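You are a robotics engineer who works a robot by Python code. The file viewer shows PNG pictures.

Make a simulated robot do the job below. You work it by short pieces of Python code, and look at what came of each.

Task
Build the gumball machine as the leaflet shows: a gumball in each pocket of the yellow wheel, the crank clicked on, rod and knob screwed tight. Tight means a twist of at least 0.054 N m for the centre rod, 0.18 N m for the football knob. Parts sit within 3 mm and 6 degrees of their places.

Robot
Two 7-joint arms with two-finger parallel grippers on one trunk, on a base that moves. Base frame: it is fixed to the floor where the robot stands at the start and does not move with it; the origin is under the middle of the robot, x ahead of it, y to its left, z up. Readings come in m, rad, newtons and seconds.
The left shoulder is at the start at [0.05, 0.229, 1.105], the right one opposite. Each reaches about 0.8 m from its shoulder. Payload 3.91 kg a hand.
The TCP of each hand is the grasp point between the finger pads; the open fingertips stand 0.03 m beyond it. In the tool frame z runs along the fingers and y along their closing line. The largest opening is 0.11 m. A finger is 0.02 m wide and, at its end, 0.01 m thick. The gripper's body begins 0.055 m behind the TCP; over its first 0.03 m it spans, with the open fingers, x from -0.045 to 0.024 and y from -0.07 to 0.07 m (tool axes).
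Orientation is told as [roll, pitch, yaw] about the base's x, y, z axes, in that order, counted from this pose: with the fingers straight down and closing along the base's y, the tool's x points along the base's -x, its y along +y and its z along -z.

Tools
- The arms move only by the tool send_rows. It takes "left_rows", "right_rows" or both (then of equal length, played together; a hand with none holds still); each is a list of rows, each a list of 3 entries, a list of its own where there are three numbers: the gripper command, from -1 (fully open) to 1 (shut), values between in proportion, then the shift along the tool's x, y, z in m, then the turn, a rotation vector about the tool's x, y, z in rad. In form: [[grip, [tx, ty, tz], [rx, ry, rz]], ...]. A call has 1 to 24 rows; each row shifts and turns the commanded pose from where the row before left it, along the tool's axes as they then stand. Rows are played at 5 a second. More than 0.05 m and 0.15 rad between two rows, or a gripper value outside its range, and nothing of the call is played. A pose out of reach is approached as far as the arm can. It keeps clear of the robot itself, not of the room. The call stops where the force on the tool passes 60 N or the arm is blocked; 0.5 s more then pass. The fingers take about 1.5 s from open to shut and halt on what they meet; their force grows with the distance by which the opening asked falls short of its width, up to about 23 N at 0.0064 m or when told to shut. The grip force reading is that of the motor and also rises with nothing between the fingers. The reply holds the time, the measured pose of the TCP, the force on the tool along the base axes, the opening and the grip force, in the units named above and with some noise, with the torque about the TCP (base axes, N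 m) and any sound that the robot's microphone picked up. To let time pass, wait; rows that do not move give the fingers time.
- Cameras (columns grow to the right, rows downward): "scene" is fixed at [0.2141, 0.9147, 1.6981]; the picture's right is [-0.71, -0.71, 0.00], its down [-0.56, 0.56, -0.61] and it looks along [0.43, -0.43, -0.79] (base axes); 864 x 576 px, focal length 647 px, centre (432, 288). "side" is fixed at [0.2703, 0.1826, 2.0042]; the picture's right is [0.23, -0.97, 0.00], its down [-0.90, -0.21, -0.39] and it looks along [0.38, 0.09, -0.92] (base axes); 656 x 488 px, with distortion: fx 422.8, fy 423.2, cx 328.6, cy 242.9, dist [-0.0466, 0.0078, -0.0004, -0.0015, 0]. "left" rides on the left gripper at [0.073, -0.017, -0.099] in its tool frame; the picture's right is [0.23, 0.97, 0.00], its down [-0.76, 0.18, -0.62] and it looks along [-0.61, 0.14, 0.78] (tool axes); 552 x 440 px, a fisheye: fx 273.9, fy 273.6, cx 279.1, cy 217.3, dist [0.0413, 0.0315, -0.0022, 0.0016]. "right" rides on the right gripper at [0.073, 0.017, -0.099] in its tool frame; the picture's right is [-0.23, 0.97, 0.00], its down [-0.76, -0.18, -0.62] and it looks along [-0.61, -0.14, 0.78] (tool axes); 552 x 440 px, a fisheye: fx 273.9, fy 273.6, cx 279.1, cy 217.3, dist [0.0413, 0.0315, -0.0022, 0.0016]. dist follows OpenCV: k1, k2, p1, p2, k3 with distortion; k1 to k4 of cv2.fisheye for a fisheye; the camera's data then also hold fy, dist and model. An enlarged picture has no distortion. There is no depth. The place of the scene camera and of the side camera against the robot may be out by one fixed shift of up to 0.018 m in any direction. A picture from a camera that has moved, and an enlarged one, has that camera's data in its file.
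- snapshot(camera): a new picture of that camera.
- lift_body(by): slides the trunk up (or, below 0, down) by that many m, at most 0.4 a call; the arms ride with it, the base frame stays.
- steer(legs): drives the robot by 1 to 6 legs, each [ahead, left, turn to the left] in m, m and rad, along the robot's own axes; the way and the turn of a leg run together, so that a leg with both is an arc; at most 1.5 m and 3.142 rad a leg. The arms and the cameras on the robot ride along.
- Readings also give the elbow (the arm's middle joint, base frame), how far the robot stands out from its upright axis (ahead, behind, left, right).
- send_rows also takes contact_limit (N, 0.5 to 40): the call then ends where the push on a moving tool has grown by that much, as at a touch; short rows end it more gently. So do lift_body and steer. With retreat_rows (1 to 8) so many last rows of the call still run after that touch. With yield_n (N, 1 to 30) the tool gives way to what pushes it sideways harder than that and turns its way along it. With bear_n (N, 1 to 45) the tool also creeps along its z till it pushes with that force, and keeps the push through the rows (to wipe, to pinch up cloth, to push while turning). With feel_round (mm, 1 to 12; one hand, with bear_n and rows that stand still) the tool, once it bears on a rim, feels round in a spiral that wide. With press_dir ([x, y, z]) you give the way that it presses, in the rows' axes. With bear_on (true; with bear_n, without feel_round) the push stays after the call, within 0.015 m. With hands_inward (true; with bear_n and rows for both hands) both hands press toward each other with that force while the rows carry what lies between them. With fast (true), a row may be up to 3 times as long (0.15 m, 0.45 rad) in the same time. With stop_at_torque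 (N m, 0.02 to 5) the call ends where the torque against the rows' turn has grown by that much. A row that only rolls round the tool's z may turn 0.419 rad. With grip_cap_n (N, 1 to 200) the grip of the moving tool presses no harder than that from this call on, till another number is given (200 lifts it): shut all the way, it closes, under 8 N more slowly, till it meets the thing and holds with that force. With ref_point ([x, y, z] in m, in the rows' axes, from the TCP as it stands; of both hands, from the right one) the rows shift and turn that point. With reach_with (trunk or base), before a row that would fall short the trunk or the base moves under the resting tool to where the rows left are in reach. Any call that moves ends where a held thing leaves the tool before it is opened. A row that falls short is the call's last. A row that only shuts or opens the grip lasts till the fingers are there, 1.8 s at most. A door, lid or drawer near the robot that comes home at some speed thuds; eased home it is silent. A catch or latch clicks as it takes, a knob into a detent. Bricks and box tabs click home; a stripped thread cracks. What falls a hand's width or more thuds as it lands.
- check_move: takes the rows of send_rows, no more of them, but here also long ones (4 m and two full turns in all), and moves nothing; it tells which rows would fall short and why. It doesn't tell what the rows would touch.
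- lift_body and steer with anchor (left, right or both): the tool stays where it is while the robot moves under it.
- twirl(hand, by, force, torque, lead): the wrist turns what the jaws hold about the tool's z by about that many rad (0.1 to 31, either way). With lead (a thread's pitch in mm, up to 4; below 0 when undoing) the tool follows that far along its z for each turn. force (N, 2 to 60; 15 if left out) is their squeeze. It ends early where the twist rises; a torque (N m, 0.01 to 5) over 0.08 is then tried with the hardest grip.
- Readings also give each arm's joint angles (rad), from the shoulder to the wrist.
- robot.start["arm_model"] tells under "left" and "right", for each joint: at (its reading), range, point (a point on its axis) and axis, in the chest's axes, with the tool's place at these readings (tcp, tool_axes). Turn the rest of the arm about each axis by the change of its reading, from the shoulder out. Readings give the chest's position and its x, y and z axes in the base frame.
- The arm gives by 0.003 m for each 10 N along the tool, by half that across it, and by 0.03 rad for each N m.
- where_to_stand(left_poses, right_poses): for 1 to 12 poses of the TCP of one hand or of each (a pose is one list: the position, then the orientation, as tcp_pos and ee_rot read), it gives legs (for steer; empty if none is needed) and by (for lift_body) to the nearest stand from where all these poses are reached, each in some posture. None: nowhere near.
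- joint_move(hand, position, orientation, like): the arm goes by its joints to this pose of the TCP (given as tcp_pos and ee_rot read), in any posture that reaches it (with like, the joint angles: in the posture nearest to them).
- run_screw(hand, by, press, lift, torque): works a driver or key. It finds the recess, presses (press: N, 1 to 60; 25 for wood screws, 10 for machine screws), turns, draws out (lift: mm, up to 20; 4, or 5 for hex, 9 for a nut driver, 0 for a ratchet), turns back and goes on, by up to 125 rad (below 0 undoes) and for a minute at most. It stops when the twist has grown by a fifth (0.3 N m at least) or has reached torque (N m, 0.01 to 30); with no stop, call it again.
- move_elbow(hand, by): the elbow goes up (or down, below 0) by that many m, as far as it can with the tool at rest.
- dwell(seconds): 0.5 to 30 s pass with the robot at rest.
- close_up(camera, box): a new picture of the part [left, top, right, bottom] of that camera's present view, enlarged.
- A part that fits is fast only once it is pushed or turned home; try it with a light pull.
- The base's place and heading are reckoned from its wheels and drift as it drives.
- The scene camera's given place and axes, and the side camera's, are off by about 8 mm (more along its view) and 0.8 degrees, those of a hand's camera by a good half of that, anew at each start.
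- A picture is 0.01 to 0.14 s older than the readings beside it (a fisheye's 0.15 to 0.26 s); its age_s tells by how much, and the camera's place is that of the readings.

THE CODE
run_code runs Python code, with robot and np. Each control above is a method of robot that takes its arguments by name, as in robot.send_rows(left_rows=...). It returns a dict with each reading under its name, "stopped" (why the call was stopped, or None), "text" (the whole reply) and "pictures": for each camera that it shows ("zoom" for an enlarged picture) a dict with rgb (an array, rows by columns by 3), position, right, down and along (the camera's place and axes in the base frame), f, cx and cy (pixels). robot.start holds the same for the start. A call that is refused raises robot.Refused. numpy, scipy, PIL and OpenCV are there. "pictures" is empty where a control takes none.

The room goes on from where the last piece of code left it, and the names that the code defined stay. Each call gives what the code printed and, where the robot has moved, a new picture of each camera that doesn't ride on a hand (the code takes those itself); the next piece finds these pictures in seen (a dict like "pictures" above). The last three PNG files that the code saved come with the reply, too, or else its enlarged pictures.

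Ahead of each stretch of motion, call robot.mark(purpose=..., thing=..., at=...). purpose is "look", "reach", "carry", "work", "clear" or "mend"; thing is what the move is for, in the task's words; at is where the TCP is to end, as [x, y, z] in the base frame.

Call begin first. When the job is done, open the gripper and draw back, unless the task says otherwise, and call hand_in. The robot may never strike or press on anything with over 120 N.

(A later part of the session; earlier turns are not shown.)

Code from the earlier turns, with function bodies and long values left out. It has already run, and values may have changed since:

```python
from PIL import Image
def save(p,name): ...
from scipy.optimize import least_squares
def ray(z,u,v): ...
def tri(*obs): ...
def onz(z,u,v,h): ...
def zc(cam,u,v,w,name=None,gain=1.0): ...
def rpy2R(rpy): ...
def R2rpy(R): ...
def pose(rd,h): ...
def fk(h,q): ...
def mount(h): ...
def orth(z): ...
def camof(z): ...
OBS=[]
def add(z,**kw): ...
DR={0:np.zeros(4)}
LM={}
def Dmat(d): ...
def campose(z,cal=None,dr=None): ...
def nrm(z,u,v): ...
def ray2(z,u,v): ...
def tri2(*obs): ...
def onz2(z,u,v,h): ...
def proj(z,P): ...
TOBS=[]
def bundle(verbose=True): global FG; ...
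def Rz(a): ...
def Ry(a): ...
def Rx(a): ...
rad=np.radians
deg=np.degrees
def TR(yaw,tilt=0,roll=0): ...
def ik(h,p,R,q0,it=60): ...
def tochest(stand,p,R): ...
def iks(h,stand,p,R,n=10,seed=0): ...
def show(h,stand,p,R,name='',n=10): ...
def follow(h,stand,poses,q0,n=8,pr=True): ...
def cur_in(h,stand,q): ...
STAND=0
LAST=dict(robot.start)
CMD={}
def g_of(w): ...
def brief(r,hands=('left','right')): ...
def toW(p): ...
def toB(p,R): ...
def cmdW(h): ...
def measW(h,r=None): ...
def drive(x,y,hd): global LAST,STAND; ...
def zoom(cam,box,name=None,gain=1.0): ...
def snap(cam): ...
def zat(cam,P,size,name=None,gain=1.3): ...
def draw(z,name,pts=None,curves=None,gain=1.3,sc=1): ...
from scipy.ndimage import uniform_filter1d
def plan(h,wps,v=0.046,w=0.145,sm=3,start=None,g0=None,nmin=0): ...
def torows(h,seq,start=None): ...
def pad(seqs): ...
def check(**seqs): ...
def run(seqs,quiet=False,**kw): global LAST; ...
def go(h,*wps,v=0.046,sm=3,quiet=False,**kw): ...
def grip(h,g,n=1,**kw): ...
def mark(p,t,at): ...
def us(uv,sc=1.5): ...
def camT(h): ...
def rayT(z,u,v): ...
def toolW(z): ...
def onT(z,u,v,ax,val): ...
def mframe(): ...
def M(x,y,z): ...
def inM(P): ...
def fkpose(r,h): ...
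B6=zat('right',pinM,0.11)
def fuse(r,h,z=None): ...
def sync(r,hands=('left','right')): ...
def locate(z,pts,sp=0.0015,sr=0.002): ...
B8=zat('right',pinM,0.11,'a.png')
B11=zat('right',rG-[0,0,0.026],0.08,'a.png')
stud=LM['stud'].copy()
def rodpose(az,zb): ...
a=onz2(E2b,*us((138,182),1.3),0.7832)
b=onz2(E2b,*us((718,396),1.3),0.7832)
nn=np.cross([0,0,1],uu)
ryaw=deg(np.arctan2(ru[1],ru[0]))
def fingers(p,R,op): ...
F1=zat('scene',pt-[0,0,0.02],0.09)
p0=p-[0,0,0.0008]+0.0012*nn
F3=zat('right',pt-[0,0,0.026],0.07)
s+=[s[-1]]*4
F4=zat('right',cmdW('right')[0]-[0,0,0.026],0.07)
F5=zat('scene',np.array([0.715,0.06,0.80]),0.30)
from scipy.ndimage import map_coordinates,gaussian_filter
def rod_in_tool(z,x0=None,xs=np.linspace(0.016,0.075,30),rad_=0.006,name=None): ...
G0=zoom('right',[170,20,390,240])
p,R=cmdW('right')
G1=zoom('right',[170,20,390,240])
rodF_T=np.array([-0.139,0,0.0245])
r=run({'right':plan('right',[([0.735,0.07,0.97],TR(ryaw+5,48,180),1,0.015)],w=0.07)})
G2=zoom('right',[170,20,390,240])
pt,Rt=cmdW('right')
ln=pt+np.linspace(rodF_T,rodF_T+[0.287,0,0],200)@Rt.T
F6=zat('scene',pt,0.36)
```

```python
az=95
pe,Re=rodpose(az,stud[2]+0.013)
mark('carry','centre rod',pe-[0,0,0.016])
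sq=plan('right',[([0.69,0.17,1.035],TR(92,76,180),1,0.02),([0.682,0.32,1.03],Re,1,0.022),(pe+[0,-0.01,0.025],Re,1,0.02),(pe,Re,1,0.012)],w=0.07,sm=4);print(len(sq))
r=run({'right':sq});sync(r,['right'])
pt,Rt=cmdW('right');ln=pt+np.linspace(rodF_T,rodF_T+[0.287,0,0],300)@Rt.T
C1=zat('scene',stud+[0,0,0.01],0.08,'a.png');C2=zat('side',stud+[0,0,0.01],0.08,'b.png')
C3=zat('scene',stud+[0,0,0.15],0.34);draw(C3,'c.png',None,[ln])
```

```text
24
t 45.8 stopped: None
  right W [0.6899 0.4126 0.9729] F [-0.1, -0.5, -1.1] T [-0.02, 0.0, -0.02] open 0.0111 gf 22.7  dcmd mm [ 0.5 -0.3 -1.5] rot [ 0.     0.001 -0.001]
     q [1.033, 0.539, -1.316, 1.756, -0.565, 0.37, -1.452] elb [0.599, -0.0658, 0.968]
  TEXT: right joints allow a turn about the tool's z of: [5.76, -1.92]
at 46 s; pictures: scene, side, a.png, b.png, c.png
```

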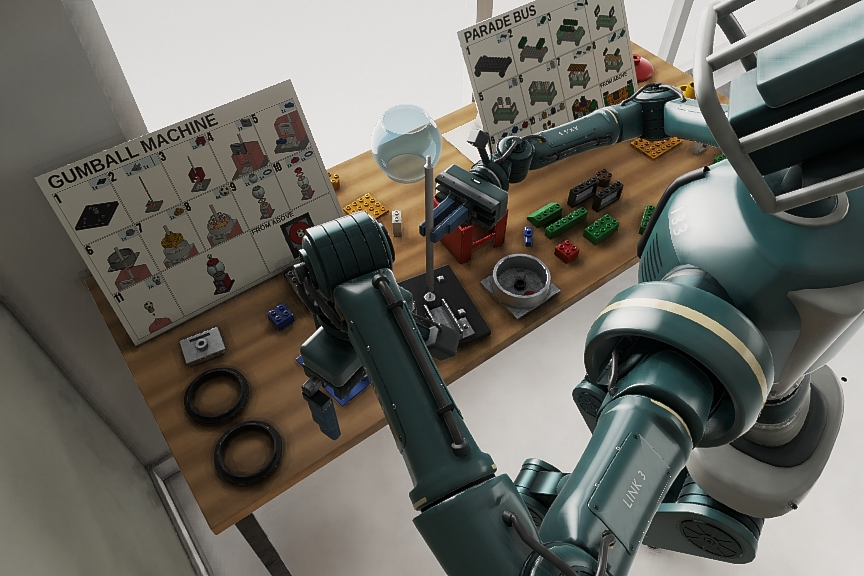

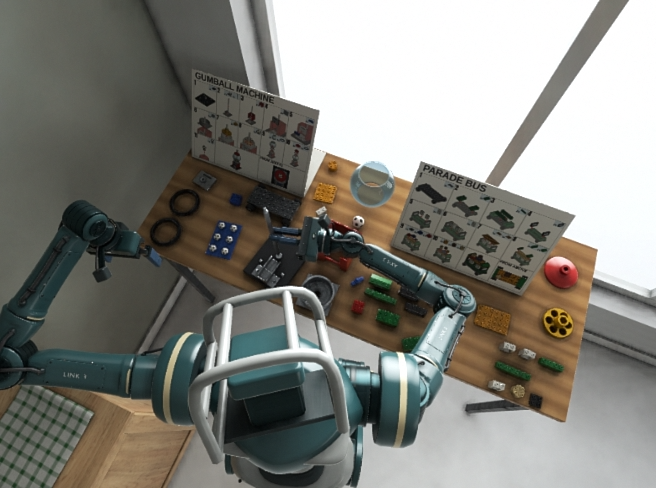

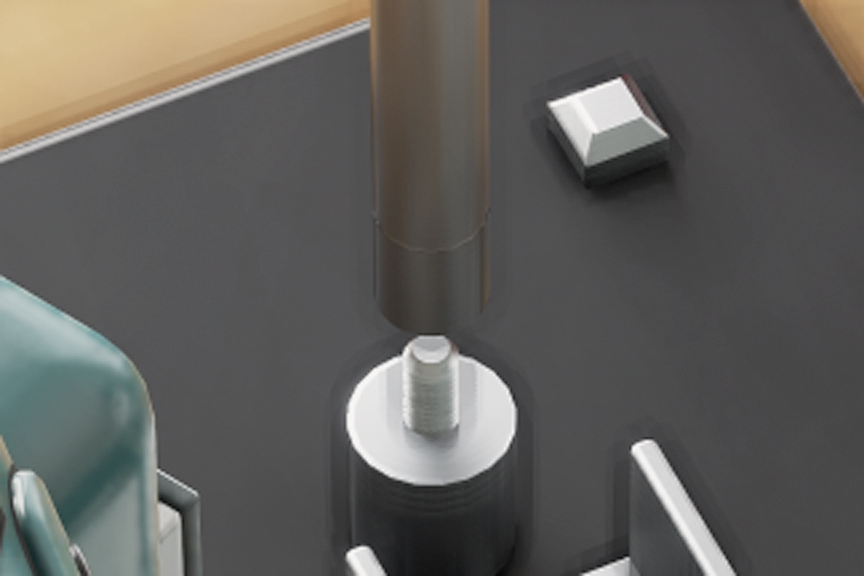

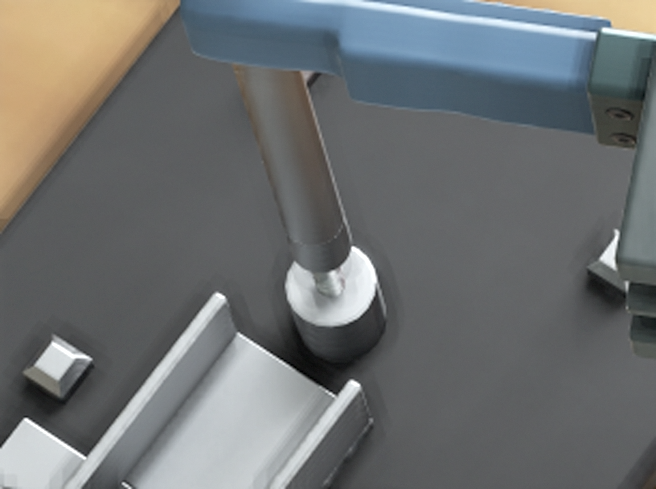

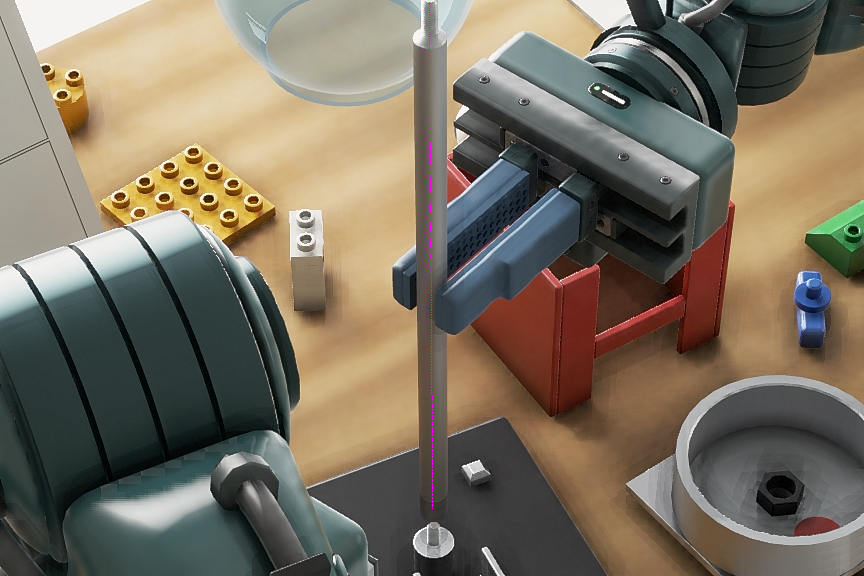

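```python
def prep(z):
    if '_im' not in z: z['_im']=gaussian_filter(255*(z['rgb']/255.)**(1/1.5),(0.8,0.8,0))
    return z['_im']
def edgefit(model,x0,scale,Ws=(8,4,3),prior=None,pr=True,projf=None):
    "model(x) -> list of (view, Nx3 curve)"
    pj=projf or proj;x=np.array(x0,float);scale=np.array(scale,float)*np.ones(len(x))
    for W in Ws:
        T=[]
        for z,C in model(x):
            E=pj(z,C);t=np.gradient(E,axis=0);t/=np.linalg.norm(t,axis=1,keepdims=True)+1e-9;n=np.stack([-t[:,1],t[:,0]],1)
            s=np.arange(-W,W+.01,.25);Q=E[:,None]+s[None,:,None]*n[:,None];im=prep(z)
            P=np.stack([map_coordinates(im[...,c],[Q[...,1],Q[...,0]],order=1,mode='nearest') for c in range(3)],-1)
            g=np.linalg.norm(np.gradient(P,axis=1),axis=2)*4;g=uniform_filter1d(g,3,axis=0,mode='nearest');k=(g*(1-0.3*(s/W)**2)).argmax(1);gm=g[np.arange(len(k)),k]
            ok=(E[:,0]>2)&(E[:,1]>2)&(E[:,0]<im.shape[1]-3)&(E[:,1]<im.shape[0]-3)&(gm>1.5)&(k>0)&(k<len(s)-1)
            T.append((E+s[k][:,None]*n,n,ok))
        def res(x):
            o=[((pj(z,C)-p)*n).sum(1)[ok] for (z,C),(p,n,ok) in zip(model(x),T)]
            if prior is not None: o.append((x-x0)/np.array(prior)*3)
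            return np.concatenate(o)
        s=least_squares(res,x,x_scale=scale,loss='cauchy',f_scale=1.0);x=s.x
    if pr: print('fit',np.round(x,5),'med',round(float(np.median(np.abs(s.fun))),2),'n',len(s.fun))
    return x
def circ(c,r,a0=0,a1=360,n=60,R=None):
    a=rad(np.linspace(a0,a1,n));P=np.stack([np.cos(a),np.sin(a),0*a],1)*r
    return np.array(c)+(P if R is None else P@R.T)
def azto(z,c):
    d=campose(z)[0]-c;return deg(np.arctan2(d[1],d[0]))
def near(z,c,r,h=85,n=40): a=azto(z,c);return circ(c,r,a-h,a+h,n)
def sil(z,A,B,r,n=30):
    "two outline lines of a cylinder from A to B"
    pc=campose(z)[0];P=np.linspace(A,B,n);ax=(np.array(B)-A)/np.linalg.norm(np.array(B)-A);v=P-pc;v-=np.outer(v@ax,ax);d=np.linalg.norm(v,axis=1,keepdims=True);v/=d;m=np.cross(ax,v)
    return [P+s*m*r*np.sqrt(1-(r/d)**2)-v*r**2/d for s in(-1,1)]
def ov(model,x,views,name,sc=1,gain=1.5):
    ims=[]
    for z in views:
        draw(z,name,None,[C for zz,C in model(x) if zz is z],gain=gain,sc=sc);ims.append(Image.open(name).copy())
    W=sum(i.width for i in ims);H=max(i.height for i in ims);o=Image.new('RGB',(W,H));k=0
    for i in ims:o.paste(i,(k,0));k+=i.width
    o.save(name)
mb=lambda x:[(z,near(z,x[:3],x[3],120)) for z in(C1,C2)]
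xb=edgefit(mb,[0.6873,0.4373,0.8104,0.009],.001)
mr=lambda x:[(z,near(z,x[:3],0.006,80)) for z in(C1,C2)]+[(z,C) for z in(C1,C2) for C in sil(z,x[:3]+[0,0,0.001],x[:3]+[0,0,0.02],0.006)]
g=tri2((C1,432,290),(C2,321,244));print(g)
xr=edgefit(mr,g[0],.001,Ws=(5,3))
print('offset',xr-xb[:3])
ov(lambda x:mb(xb)+mr(xr),0,[C1,C2],'a.png')
C4=zat('side',stud+[0,0,0.28],0.1,'b.png');C5=zat('scene',stud+[0,0,0.28],0.1,'c.png')
```

```text
fit [0.6868 0.4374 0.811  0.009 ] med 0.32 n 80
(array([0.687 , 0.437 , 0.8324]), [0.0001, 0.0001])
fit [0.6869 0.4371 0.8324] med 0.59 n 195
offset [ 0.0001 -0.0002  0.0214]
at 46 s; pictures: a.png, b.png, c.png
```

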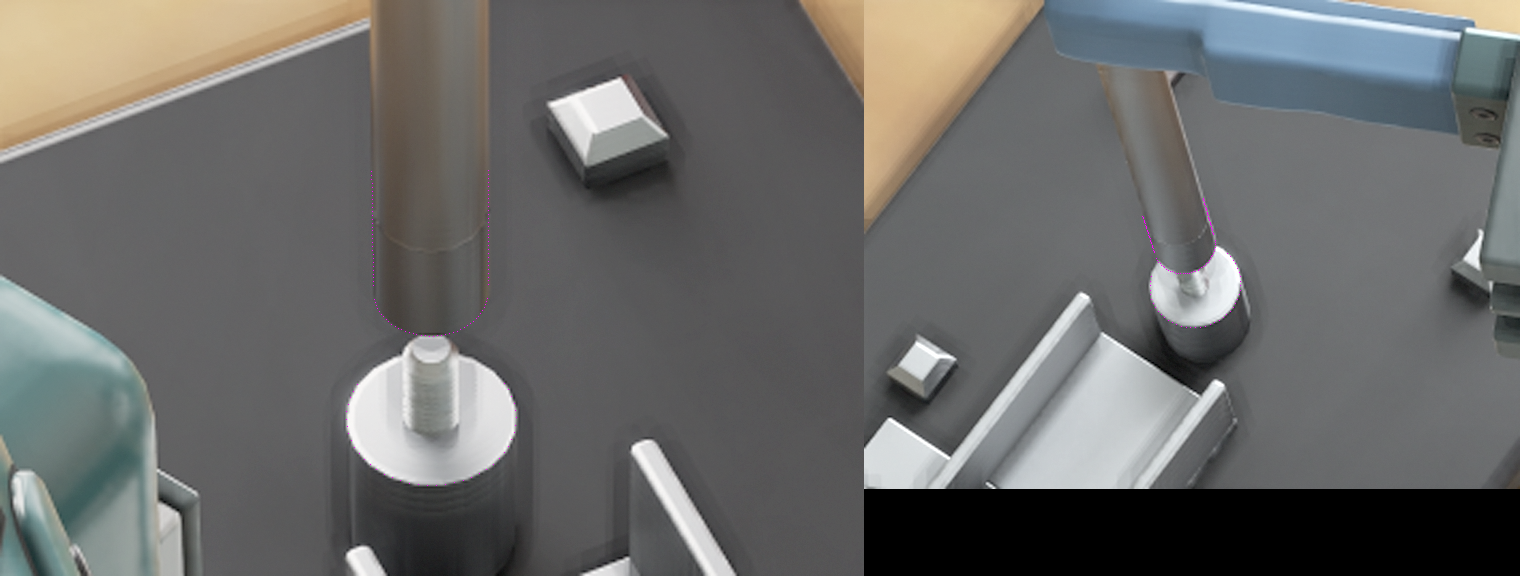

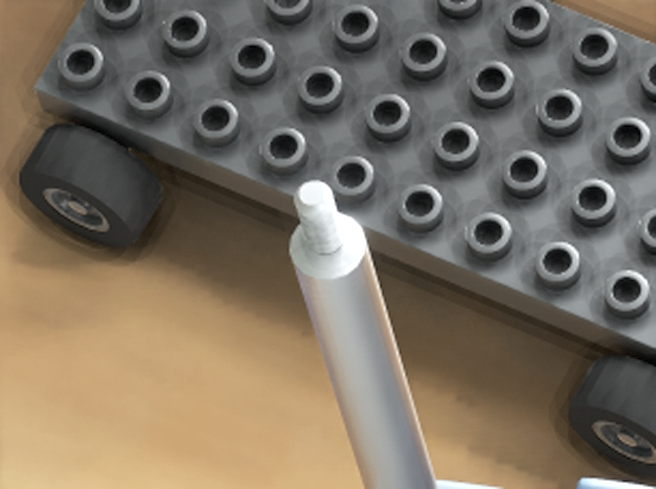

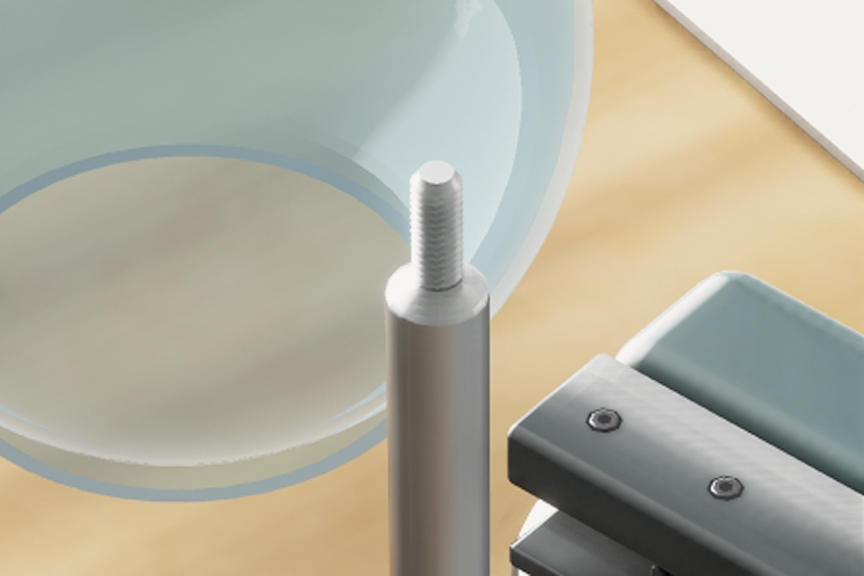

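```python
top=tri2((C4,314,193),(C5,437,172));print(top,top[0]-xr)
p,R=cmdW('right')
r=go('right',(p+[-0.0001,0.0002,-0.008],R,1,0.004),(p+[-0.0001,0.0002,-0.019],R,1,0.0015),sm=1,contact_limit=3)
C1=zat('scene',stud+[0,0,0.005],0.08,'a.png');C2=zat('side',stud+[0,0,0.005],0.08,'b.png')
print(cmdW('right')[0]-p)
```

```text
(array([0.6875, 0.4368, 1.1181]), [0.0002, 0.0002]) [ 0.0006 -0.0004  0.2856]
t 48.4 stopped: stopped in row 10 (right hand): the force on the tool changed by as much as was asked; the commanded pose now lies on the row's line, as far along as the tool got
  right W [0.688  0.4116 0.9558] F [-1.7, 1.8, -0.4] T [0.04, 0.02, -0.01] open 0.0111 gf 23.0  dcmd mm [-1.5 -1.5  1.2] rot [-0.  0.  0.]
     q [0.983, 0.527, -1.299, 1.728, -0.572, 0.394, -1.494] elb [0.5902, -0.0603, 0.9546]
  TEXT: right joints allow a turn about the tool's z of: [5.934, -1.92] | stopped in row 10 (right hand): the force on the tool changed by as much as was asked; the commanded pose now lies on the row's line, as far along as the tool got
[-0.0014 -0.0003 -0.0173]
at 48 s; pictures: scene, side, a.png, b.png
```

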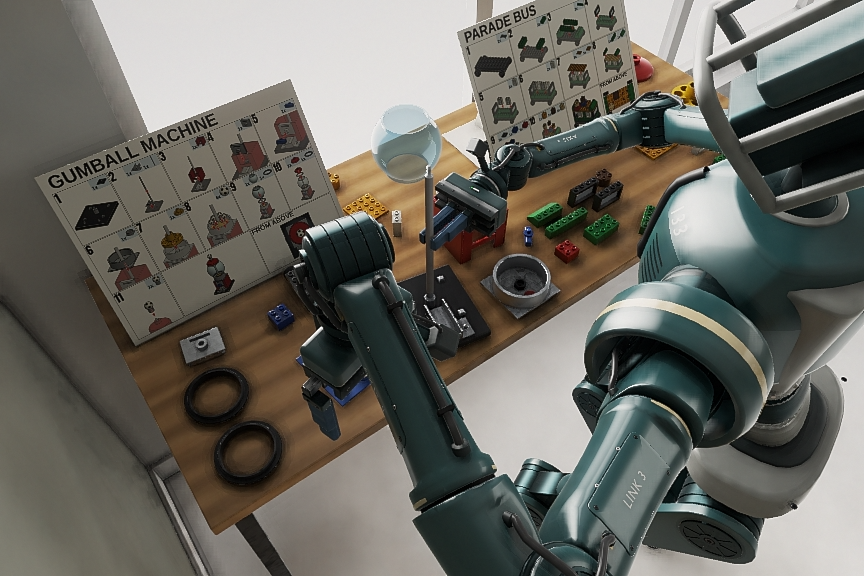

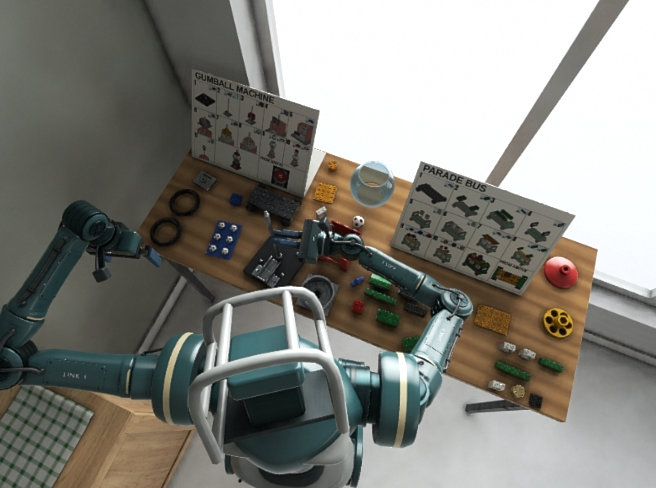

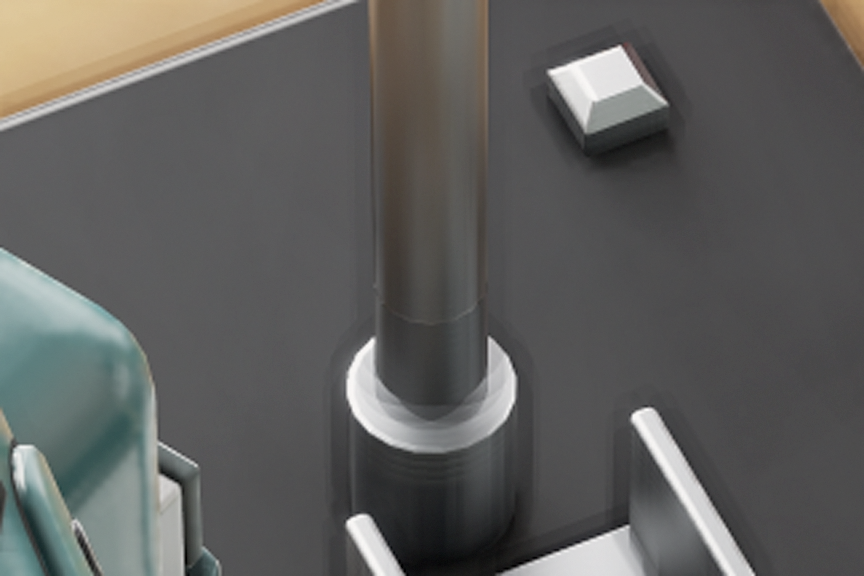

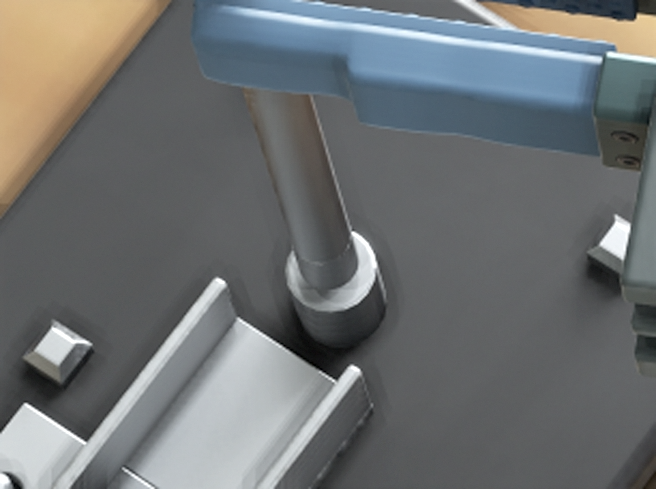

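```python
sync(LAST,['left'])
tp=np.array([0.6868,0.4373,1.145])
sq=plan('left',[([0.60,0.56,1.16],TR(0),g_of(0.04)),(tp,TR(0),g_of(0.03))])
t=robot.check_move(left_rows=torows('left',sq))['text'];print(len(sq),t)
t2=robot.check_move(left_rows=torows('left',sq+plan('left',[(tp-[0,0,0.075],TR(0))],start=sq[-1][:2])))['text'];print(t2)
```

```text
10 left hand would fall short: row 9, 10 (row 9: joint 2 at its end (1 is at the shoulder); short by 0.021 m and 0.0 rad; another posture of the arm reaches the last pose; with reach_with the robot looks for a place from which the rows are in reach)
left hand would fall short: row 9, 10 (row 9: joint 2 at its end (1 is at the shoulder); short by 0.021 m and 0.0 rad; another posture of the arm reaches the last pose; with reach_with the robot looks for a place from which the rows are in reach)
at 48 s; pictures: scene, side
```

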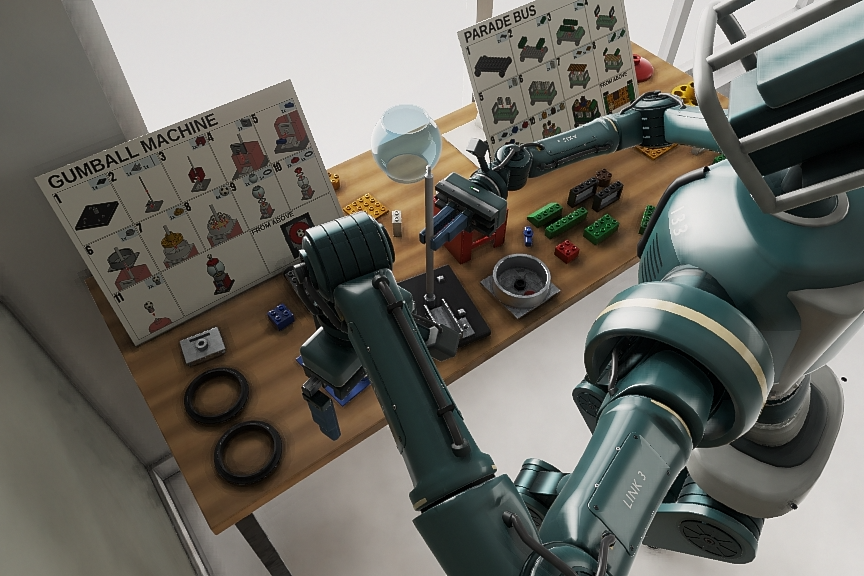

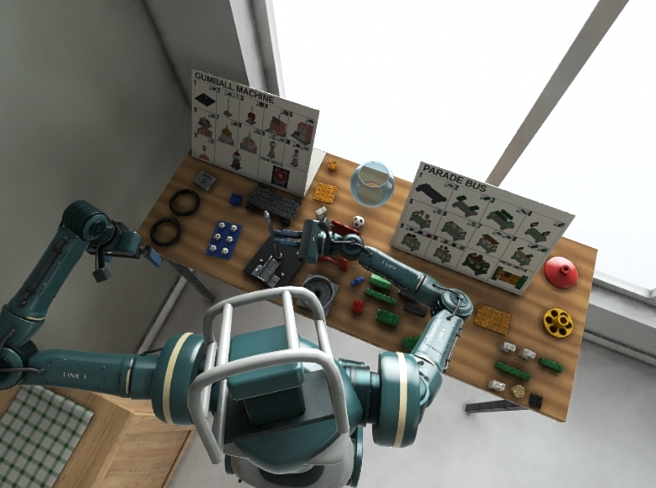

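```python
def stand_now():
    c=toW(LAST['chest position']);return (c[0],c[1],deg(np.arctan2(LAST['chest axes'][0][1],LAST['chest axes'][0][0])+DR[STAND][3]),c[2])
def jpath(h,q0,q1,n=7):
    st=stand_now()
    for t in np.linspace(0,1,n):
        q=np.array(q0)*(1-t)+np.array(q1)*t;p,R,_,c=fk(h,q);Q=Rz(rad(st[2]));o=np.array([st[0],st[1],st[3]])
        print(round(t,2),'tcp',np.round(Q@p+o,3),'z',np.round(Q@R[:,2],2),'x',np.round(Q@R[:,0],2),'elb',np.round(Q@c[3]+o,2))
st=stand_now();print(st)
for P in ([0.62,0.56,1.16],tp,tp-[0,0,0.075]):
    q,e,m,c=ik('left',*tochest(st,P,TR(0)),[1.96,0.7,-1.7,2.0,1.8,-1.6,0.9]);print(P,q,e,m)
q,e,m,c=ik('left',*tochest(st,[0.64,0.53,1.16],TR(0)),[1.96,0.7,-1.7,2.0,1.8,-1.6,0.9])
jpath('left',LAST['left_joint angles'],q,9)
```

```text
(np.float64(0.26340752016654745), np.float64(0.26832371239920877), np.float64(8.107250599211888), np.float64(1.1061657740192596))
[0.62, 0.56, 1.16] [ 2.399   0.8595 -1.8527  1.7494  2.1575 -1.8307  0.7496] 1.6905112114745084e-16 0.17642201479527486
[0.6868 0.4373 1.145 ] [ 2.2331  0.4704 -1.7642  1.5152  2.1493 -1.7236  0.8903] 3.057786118527799e-16 0.28349582277740515
[0.6868 0.4373 1.07  ] [ 2.0804  0.5273 -1.7509  1.6699  2.0133 -1.6138  0.9707] 4.070533213737775e-16 0.39330758966815504
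0.0 tcp [0.504 0.713 1.099] z [-0.  0. -1.] x [-0.99 -0.14  0.  ] elb [0.23 0.79 1.21]
0.12 tcp [0.511 0.715 1.082] z [ 0.05 -0.18 -0.98] x [-0.98 -0.2  -0.01] elb [0.23 0.8  1.16]
0.25 tcp [0.53  0.701 1.068] z [ 0.07 -0.32 -0.94] x [-0.98 -0.2  -0.01] elb [0.25 0.81 1.12]
0.38 tcp [0.558 0.673 1.064] z [ 0.06 -0.43 -0.9 ] x [-0.99 -0.15  0.  ] elb [0.28 0.81 1.1 ]
0.5 tcp [0.586 0.637 1.071] z [ 0.02 -0.47 -0.88] x [-1.   -0.07  0.01] elb [0.33 0.81 1.1 ]
0.62 tcp [0.609 0.598 1.087] z [-0.03 -0.44 -0.9 ] x [-1.    0.01  0.02] elb [0.37 0.8  1.12]
0.75 tcp [0.625 0.564 1.107] z [-0.05 -0.34 -0.94] x [-1.    0.06  0.03] elb [0.41 0.78 1.16]
0.88 tcp [0.635 0.539 1.131] z [-0.04 -0.19 -0.98] x [-1.    0.06  0.03] elb [0.43 0.76 1.21]
1.0 tcp [0.64 0.53 1.16] z [ 0.  0. -1.] x [-1.  0.  0.] elb [0.42 0.72 1.27]
at 48 s; pictures: none, as the robot has not moved
```

```python
def jmove(h,p,R,like):
    global LAST
    pb,Rb=toB(p,R);r=robot.joint_move(hand=h,position=pb.tolist(),orientation=R2rpy(Rb).tolist(),like=[float(x) for x in like]);LAST=r;CMD[h]=(pb,Rb);brief(r,[h]);sync(r,[h]);return r
mark('reach','centre rod',tp-[0,0,0.07])
r=jmove('left',[0.64,0.53,1.16],TR(0),q)
r=go('left',(tp,TR(0),g_of(0.03)),v=0.03);sync(r,['left'])
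C4=zat('side',stud+[0,0,0.28],0.1);C5=zat('scene',stud+[0,0,0.28],0.1)
top=np.array([0.6862,0.4365,1.101]);pt,Rt=cmdW('left')
H1=zat('left',top,0.09);draw(H1,'a.png',{'top':top},fingers(*toolW(H1),0.03),sc=1.5);draw(C5,'b.png',{'top':top},fingers(pt,Rt,0.03))
```

```text
t 52.5 stopped: None
  left W [0.6401 0.5301 1.1605] F [0.3, -0.2, 0.1] T [-0.01, 0.02, -0.04] open 0.1099 gf 0.1  dcmd mm [0.1 0.1 0.5] rot [-0.003  0.     0.001]
     q [2.29, 0.773, -1.735, 1.691, 2.129, -1.845, 0.813] elb [0.4273, 0.7183, 1.2583]
t 54.0 stopped: None
  left W [0.689  0.4376 1.1456] F [0.5, -0.1, 0.6] T [0.01, -0.03, 0.02] open 0.03 gf 0.1  dcmd mm [2.2 0.3 0.6] rot [ 0.005 -0.002  0.004]
     q [2.231, 0.473, -1.756, 1.515, 2.14, -1.733, 0.894] elb [0.4875, 0.6457, 1.2769]
  TEXT: left joints allow a turn about the tool's z of: [4.014, -2.443]
at 54 s; pictures: scene, side, a.png, b.png
```

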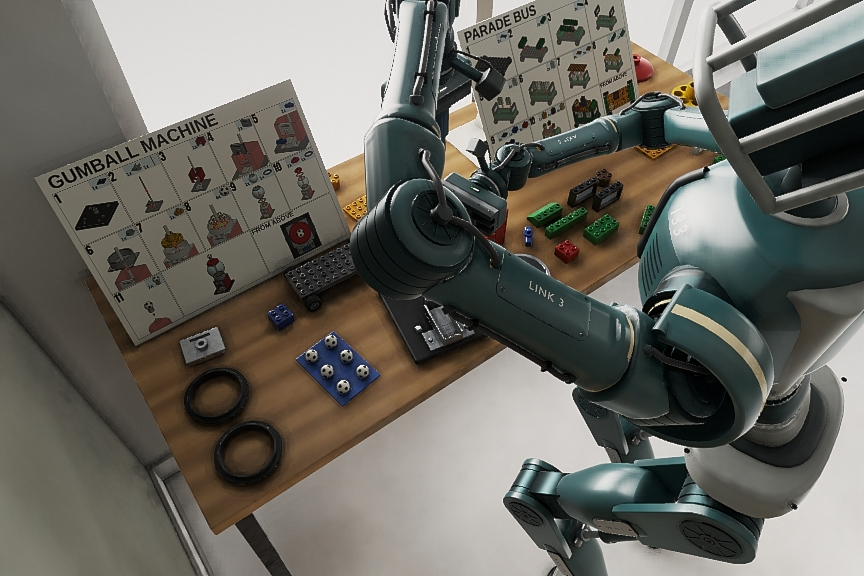

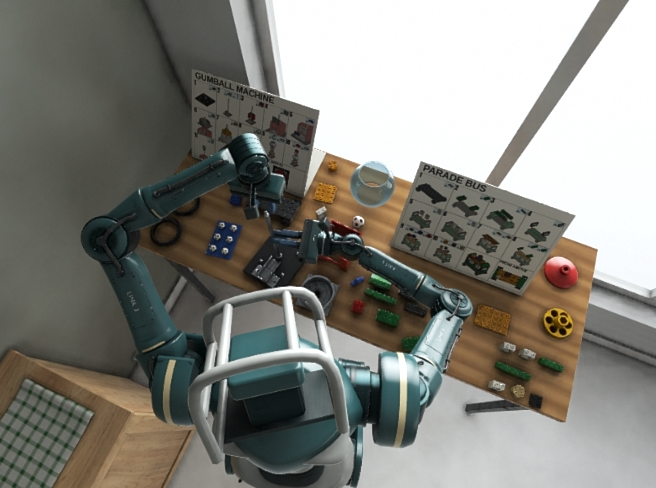

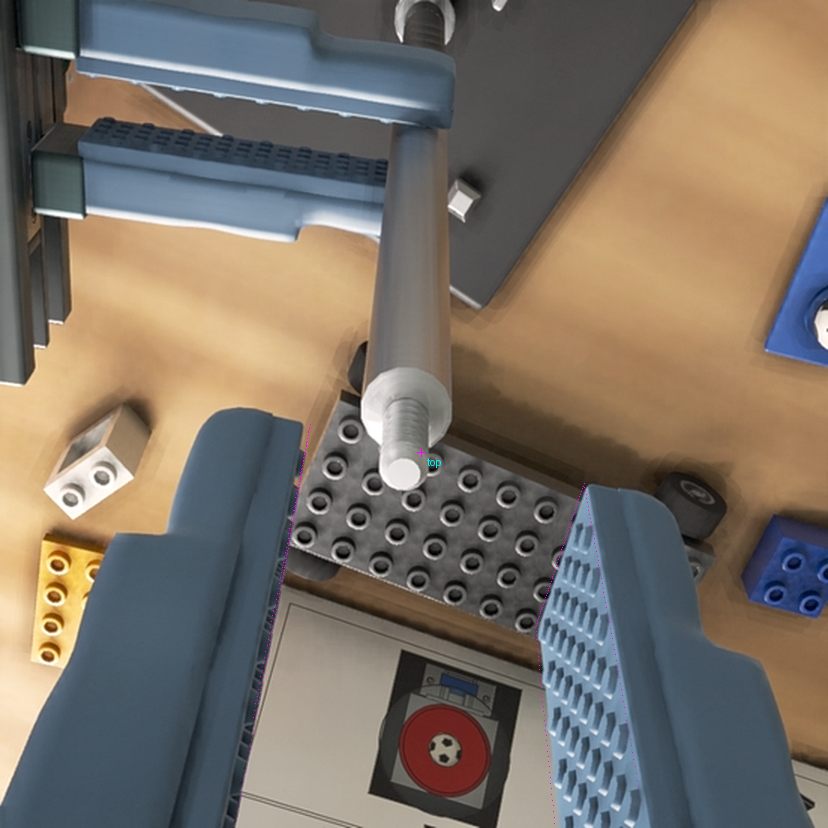

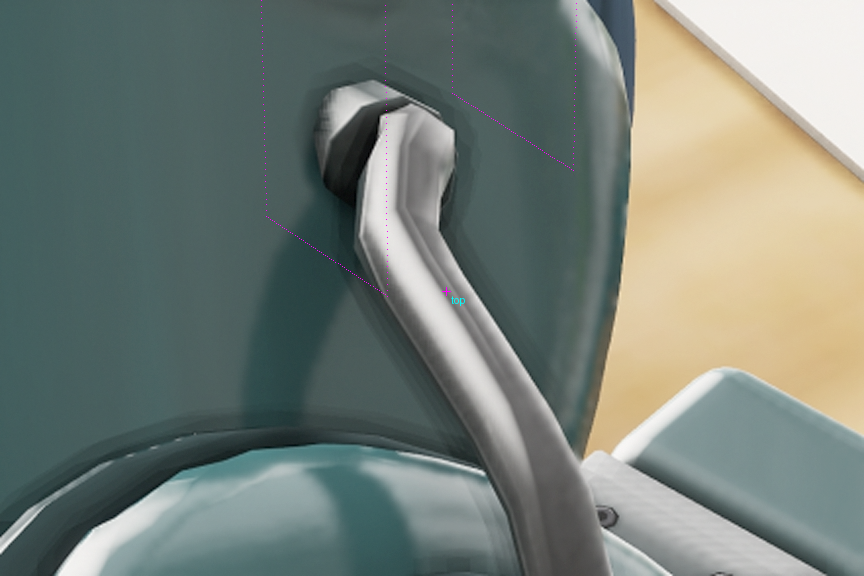

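```python
H2=zat('left',M(-0.01,0,0.80),0.17);draw(H2,'a.png',LM,sc=1.5)
draw(C4,'b.png',{'top':top},fingers(pt,Rt,0.03))
H3=zat('left',np.array([0.80,0.60,0.79]),0.25);draw(H3,'c.png',LM,sc=1.5)
```

```text
at 54 s; pictures: a.png, b.png, c.png
```

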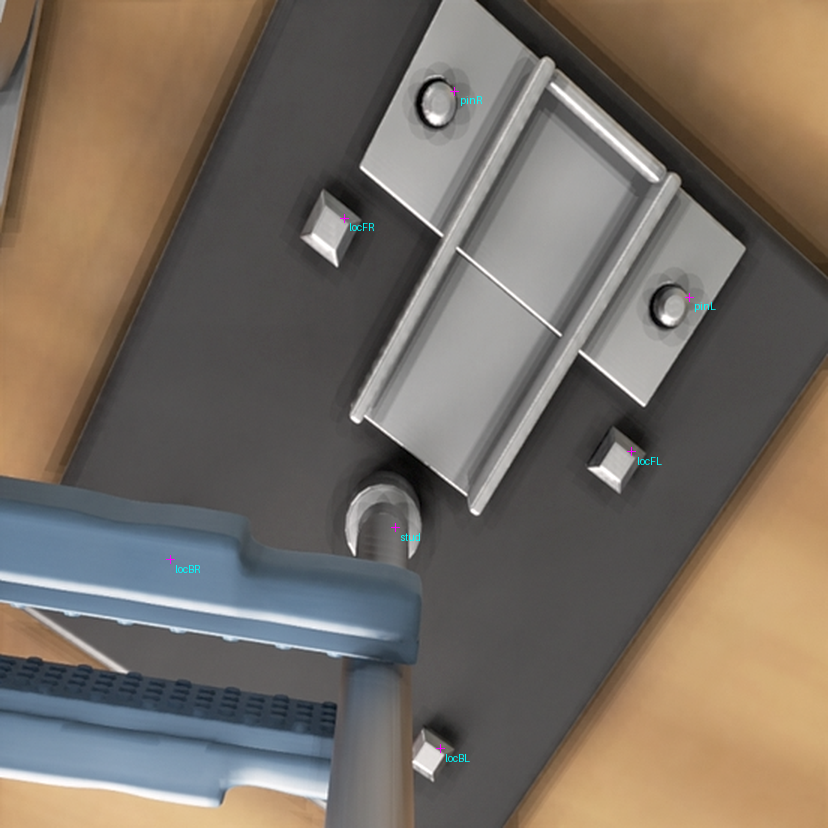

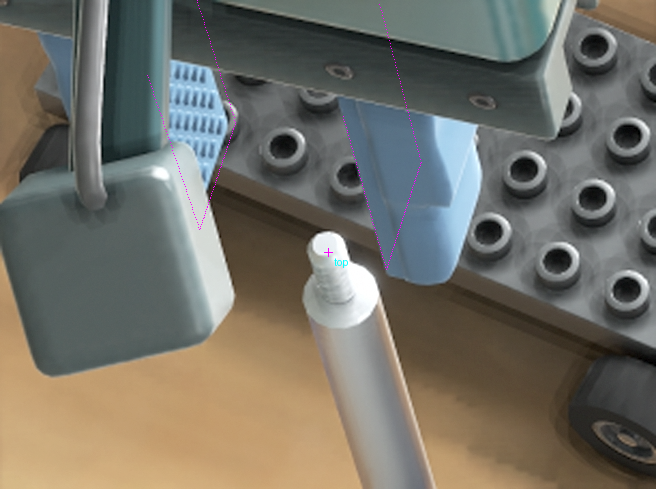

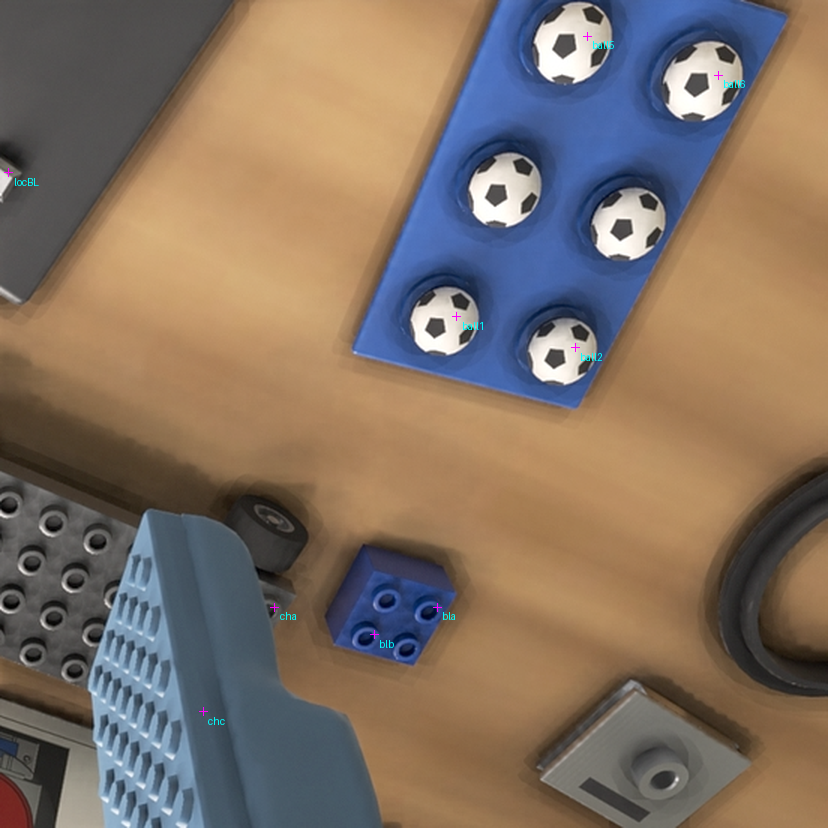

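```python
r=robot.dwell(seconds=0.5);LAST=r;brief(r)
H4=zat('left',M(-0.01,0,0.80),0.17);print(H2['position'],H4['position'],H2['cx'],H4['cx'],H2['cy'],H4['cy'])
draw(H4,'a.png',LM,sc=1.5)
```

```text
t 54.5 stopped: None
  left W [0.6888 0.4376 1.1456] F [-0.1, 0.6, -0.1] T [0.02, -0.03, -0.01] open 0.03 gf 0.0  dcmd mm [ 0.3 -0.5  0.5] rot [0.    0.    0.001]
     q [2.231, 0.473, -1.756, 1.517, 2.14, -1.731, 0.894] elb [0.4854, 0.6488, 1.2766]
  right W [0.6881 0.4116 0.9558] F [-1.7, 1.7, -1.2] T [0.08, -0.02, 0.05] open 0.0111 gf 22.9  dcmd mm [-0.1 -1.  -0.5] rot [ 0.  0. -0.]
     q [0.977, 0.525, -1.292, 1.728, -0.585, 0.396, -1.482] elb [0.5933, -0.0645, 0.9549]
[0.6132 0.4129 1.2426] [0.6128 0.413  1.2424] 264.5 259.8 958.3 957.9
at 54 s; pictures: scene, side, a.png
```

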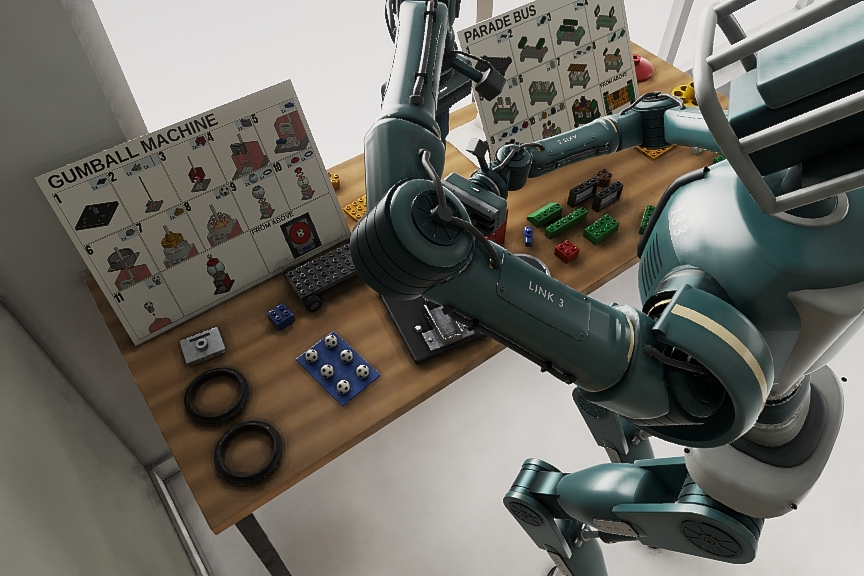

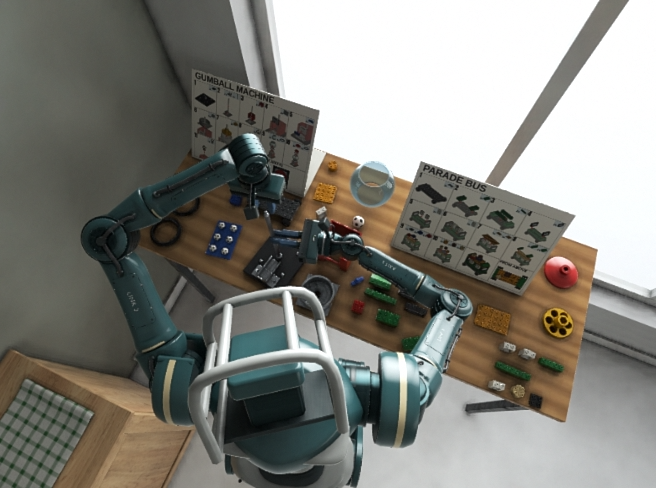

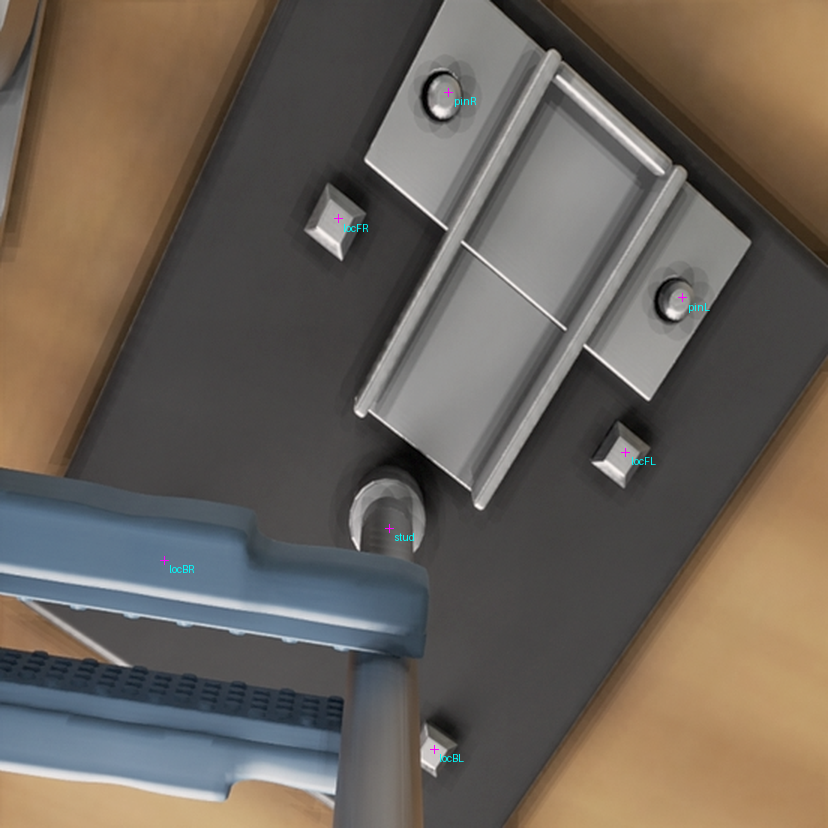

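```python
add(H4,pinR=us((443,96)),pinL=us((677,301)),locFR=us((335,222)),locFL=us((622,455)))
add(B8,pinR=(153,350),pinL=(425,290),locFL=(470,393))
OBS[:]=[o for o in OBS if not(o[0] is B6)]
bundle();MC,MY=mframe();print(MC,MY,LM['g8a'],LM['pinL'])
sync(r)
H1=zat('left',top,0.07);C4=zat('side',stud+[0,0,0.28],0.08)
draw(H1,'a.png',{'top':top},fingers(*toolW(H1),0.03),sc=1.5);draw(C4,'b.png',{'top':top},fingers(*cmdW('left'),0.03))
```

```text
scene [0.0032 0.0073 0.0138 0.0118 0.0046 0.0098] sd [0.0024 0.0025 0.0021 0.0022 0.0019 0.0017]
side [ 0.     -0.0011  0.0052 -0.0012 -0.0014 -0.0005] sd [0.0037 0.0056 0.0015 0.0045 0.003  0.0019]
left [ 0.0019  0.0007  0.007  -0.0095 -0.0076 -0.0026] sd [0.0003 0.0006 0.001  0.002  0.0017 0.0013]
right [-0.0034 -0.0053 -0.0032  0.0046  0.0083  0.0081] sd [0.0003 0.0006 0.001  0.0022 0.0016 0.0014]
FG [0.0096 0.0554 0.0293] DR {0: array([0., 0., 0., 0.]), 1: array([0.0017, 0.0077, 0.0001, 0.0063])}
rms 0.8552727044412511
[]
stud [0.6869 0.4366 0.8239] sd [0.0013 0.0008 0.0013]
[0.6868 0.4367 0.    ] -20.33876312268787 [0.5917 0.1045 0.8014] [0.6314 0.4912 0.8008]
at 54 s; pictures: a.png, b.png
```

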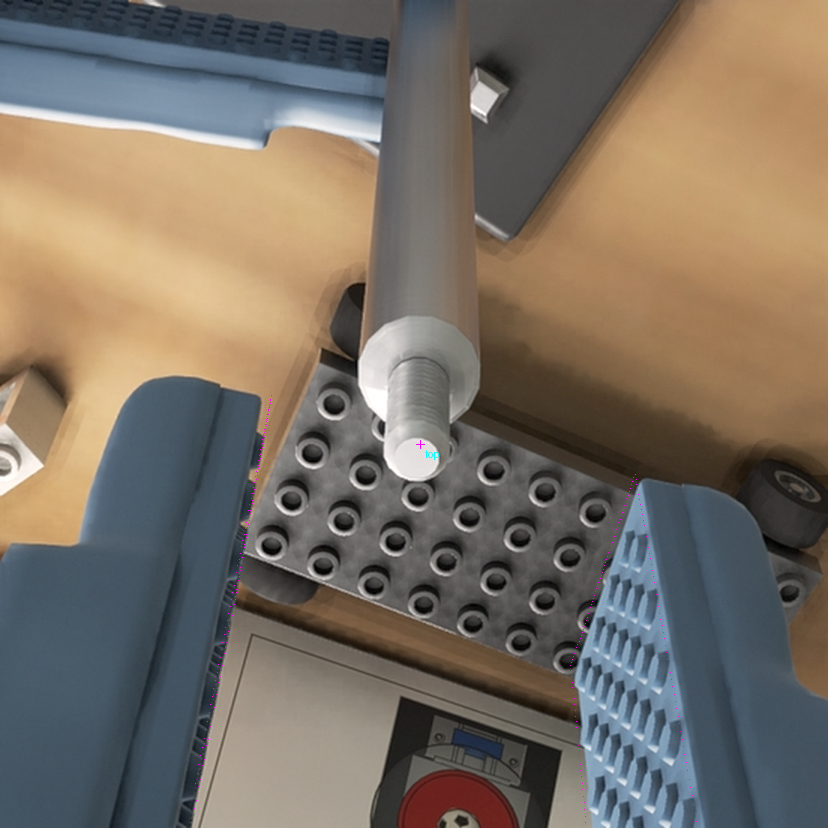

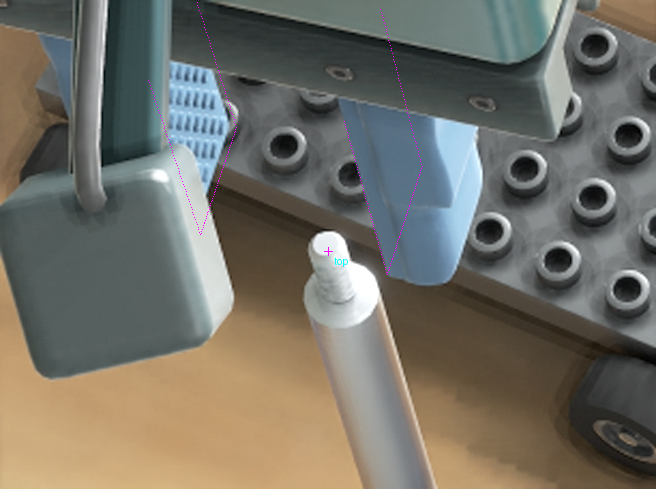

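```python
stud=LM['stud'].copy()
a=onz2(H1,*us((416,458)),1.1024);b=onz2(C4,327,243,1.1024);print(a,b,stud)
CMD['left']=toB(*toolW(H1))
gp=np.array([(a[0]+stud[0])/2,(a[1]+stud[1])/2,1.075])
s=plan('left',[(gp+[0,0,0.05],TR(0),g_of(0.028),0.015),(gp,TR(0),g_of(0.022),0.02)]);s+=[s[-1]]
r=run({'left':s})
H5=zat('left',gp,0.09);draw(H5,'a.png',None,fingers(*toolW(H5),0.022)+sil(H5,stud+[0,0,0.1],stud+[0,0,0.265],0.006,200),sc=1.5)
```

```text
[0.6869 0.4363 1.1024] [0.687  0.4368 1.1024] [0.6869 0.4366 0.8239]
t 56.3 stopped: None
  left W [0.6848 0.4352 1.0747] F [0.5, -0.7, -0.8] T [0.01, -0.02, 0.01] open 0.0225 gf 0.0  dcmd mm [-2.1 -1.2 -0.3] rot [-0.    -0.001  0.001]
     q [2.142, 0.518, -1.808, 1.667, 2.063, -1.588, 0.951] elb [0.4949, 0.6623, 1.2532]
  TEXT: left joints allow a turn about the tool's z of: [4.014, -2.443]
at 56 s; pictures: scene, side, a.png
```

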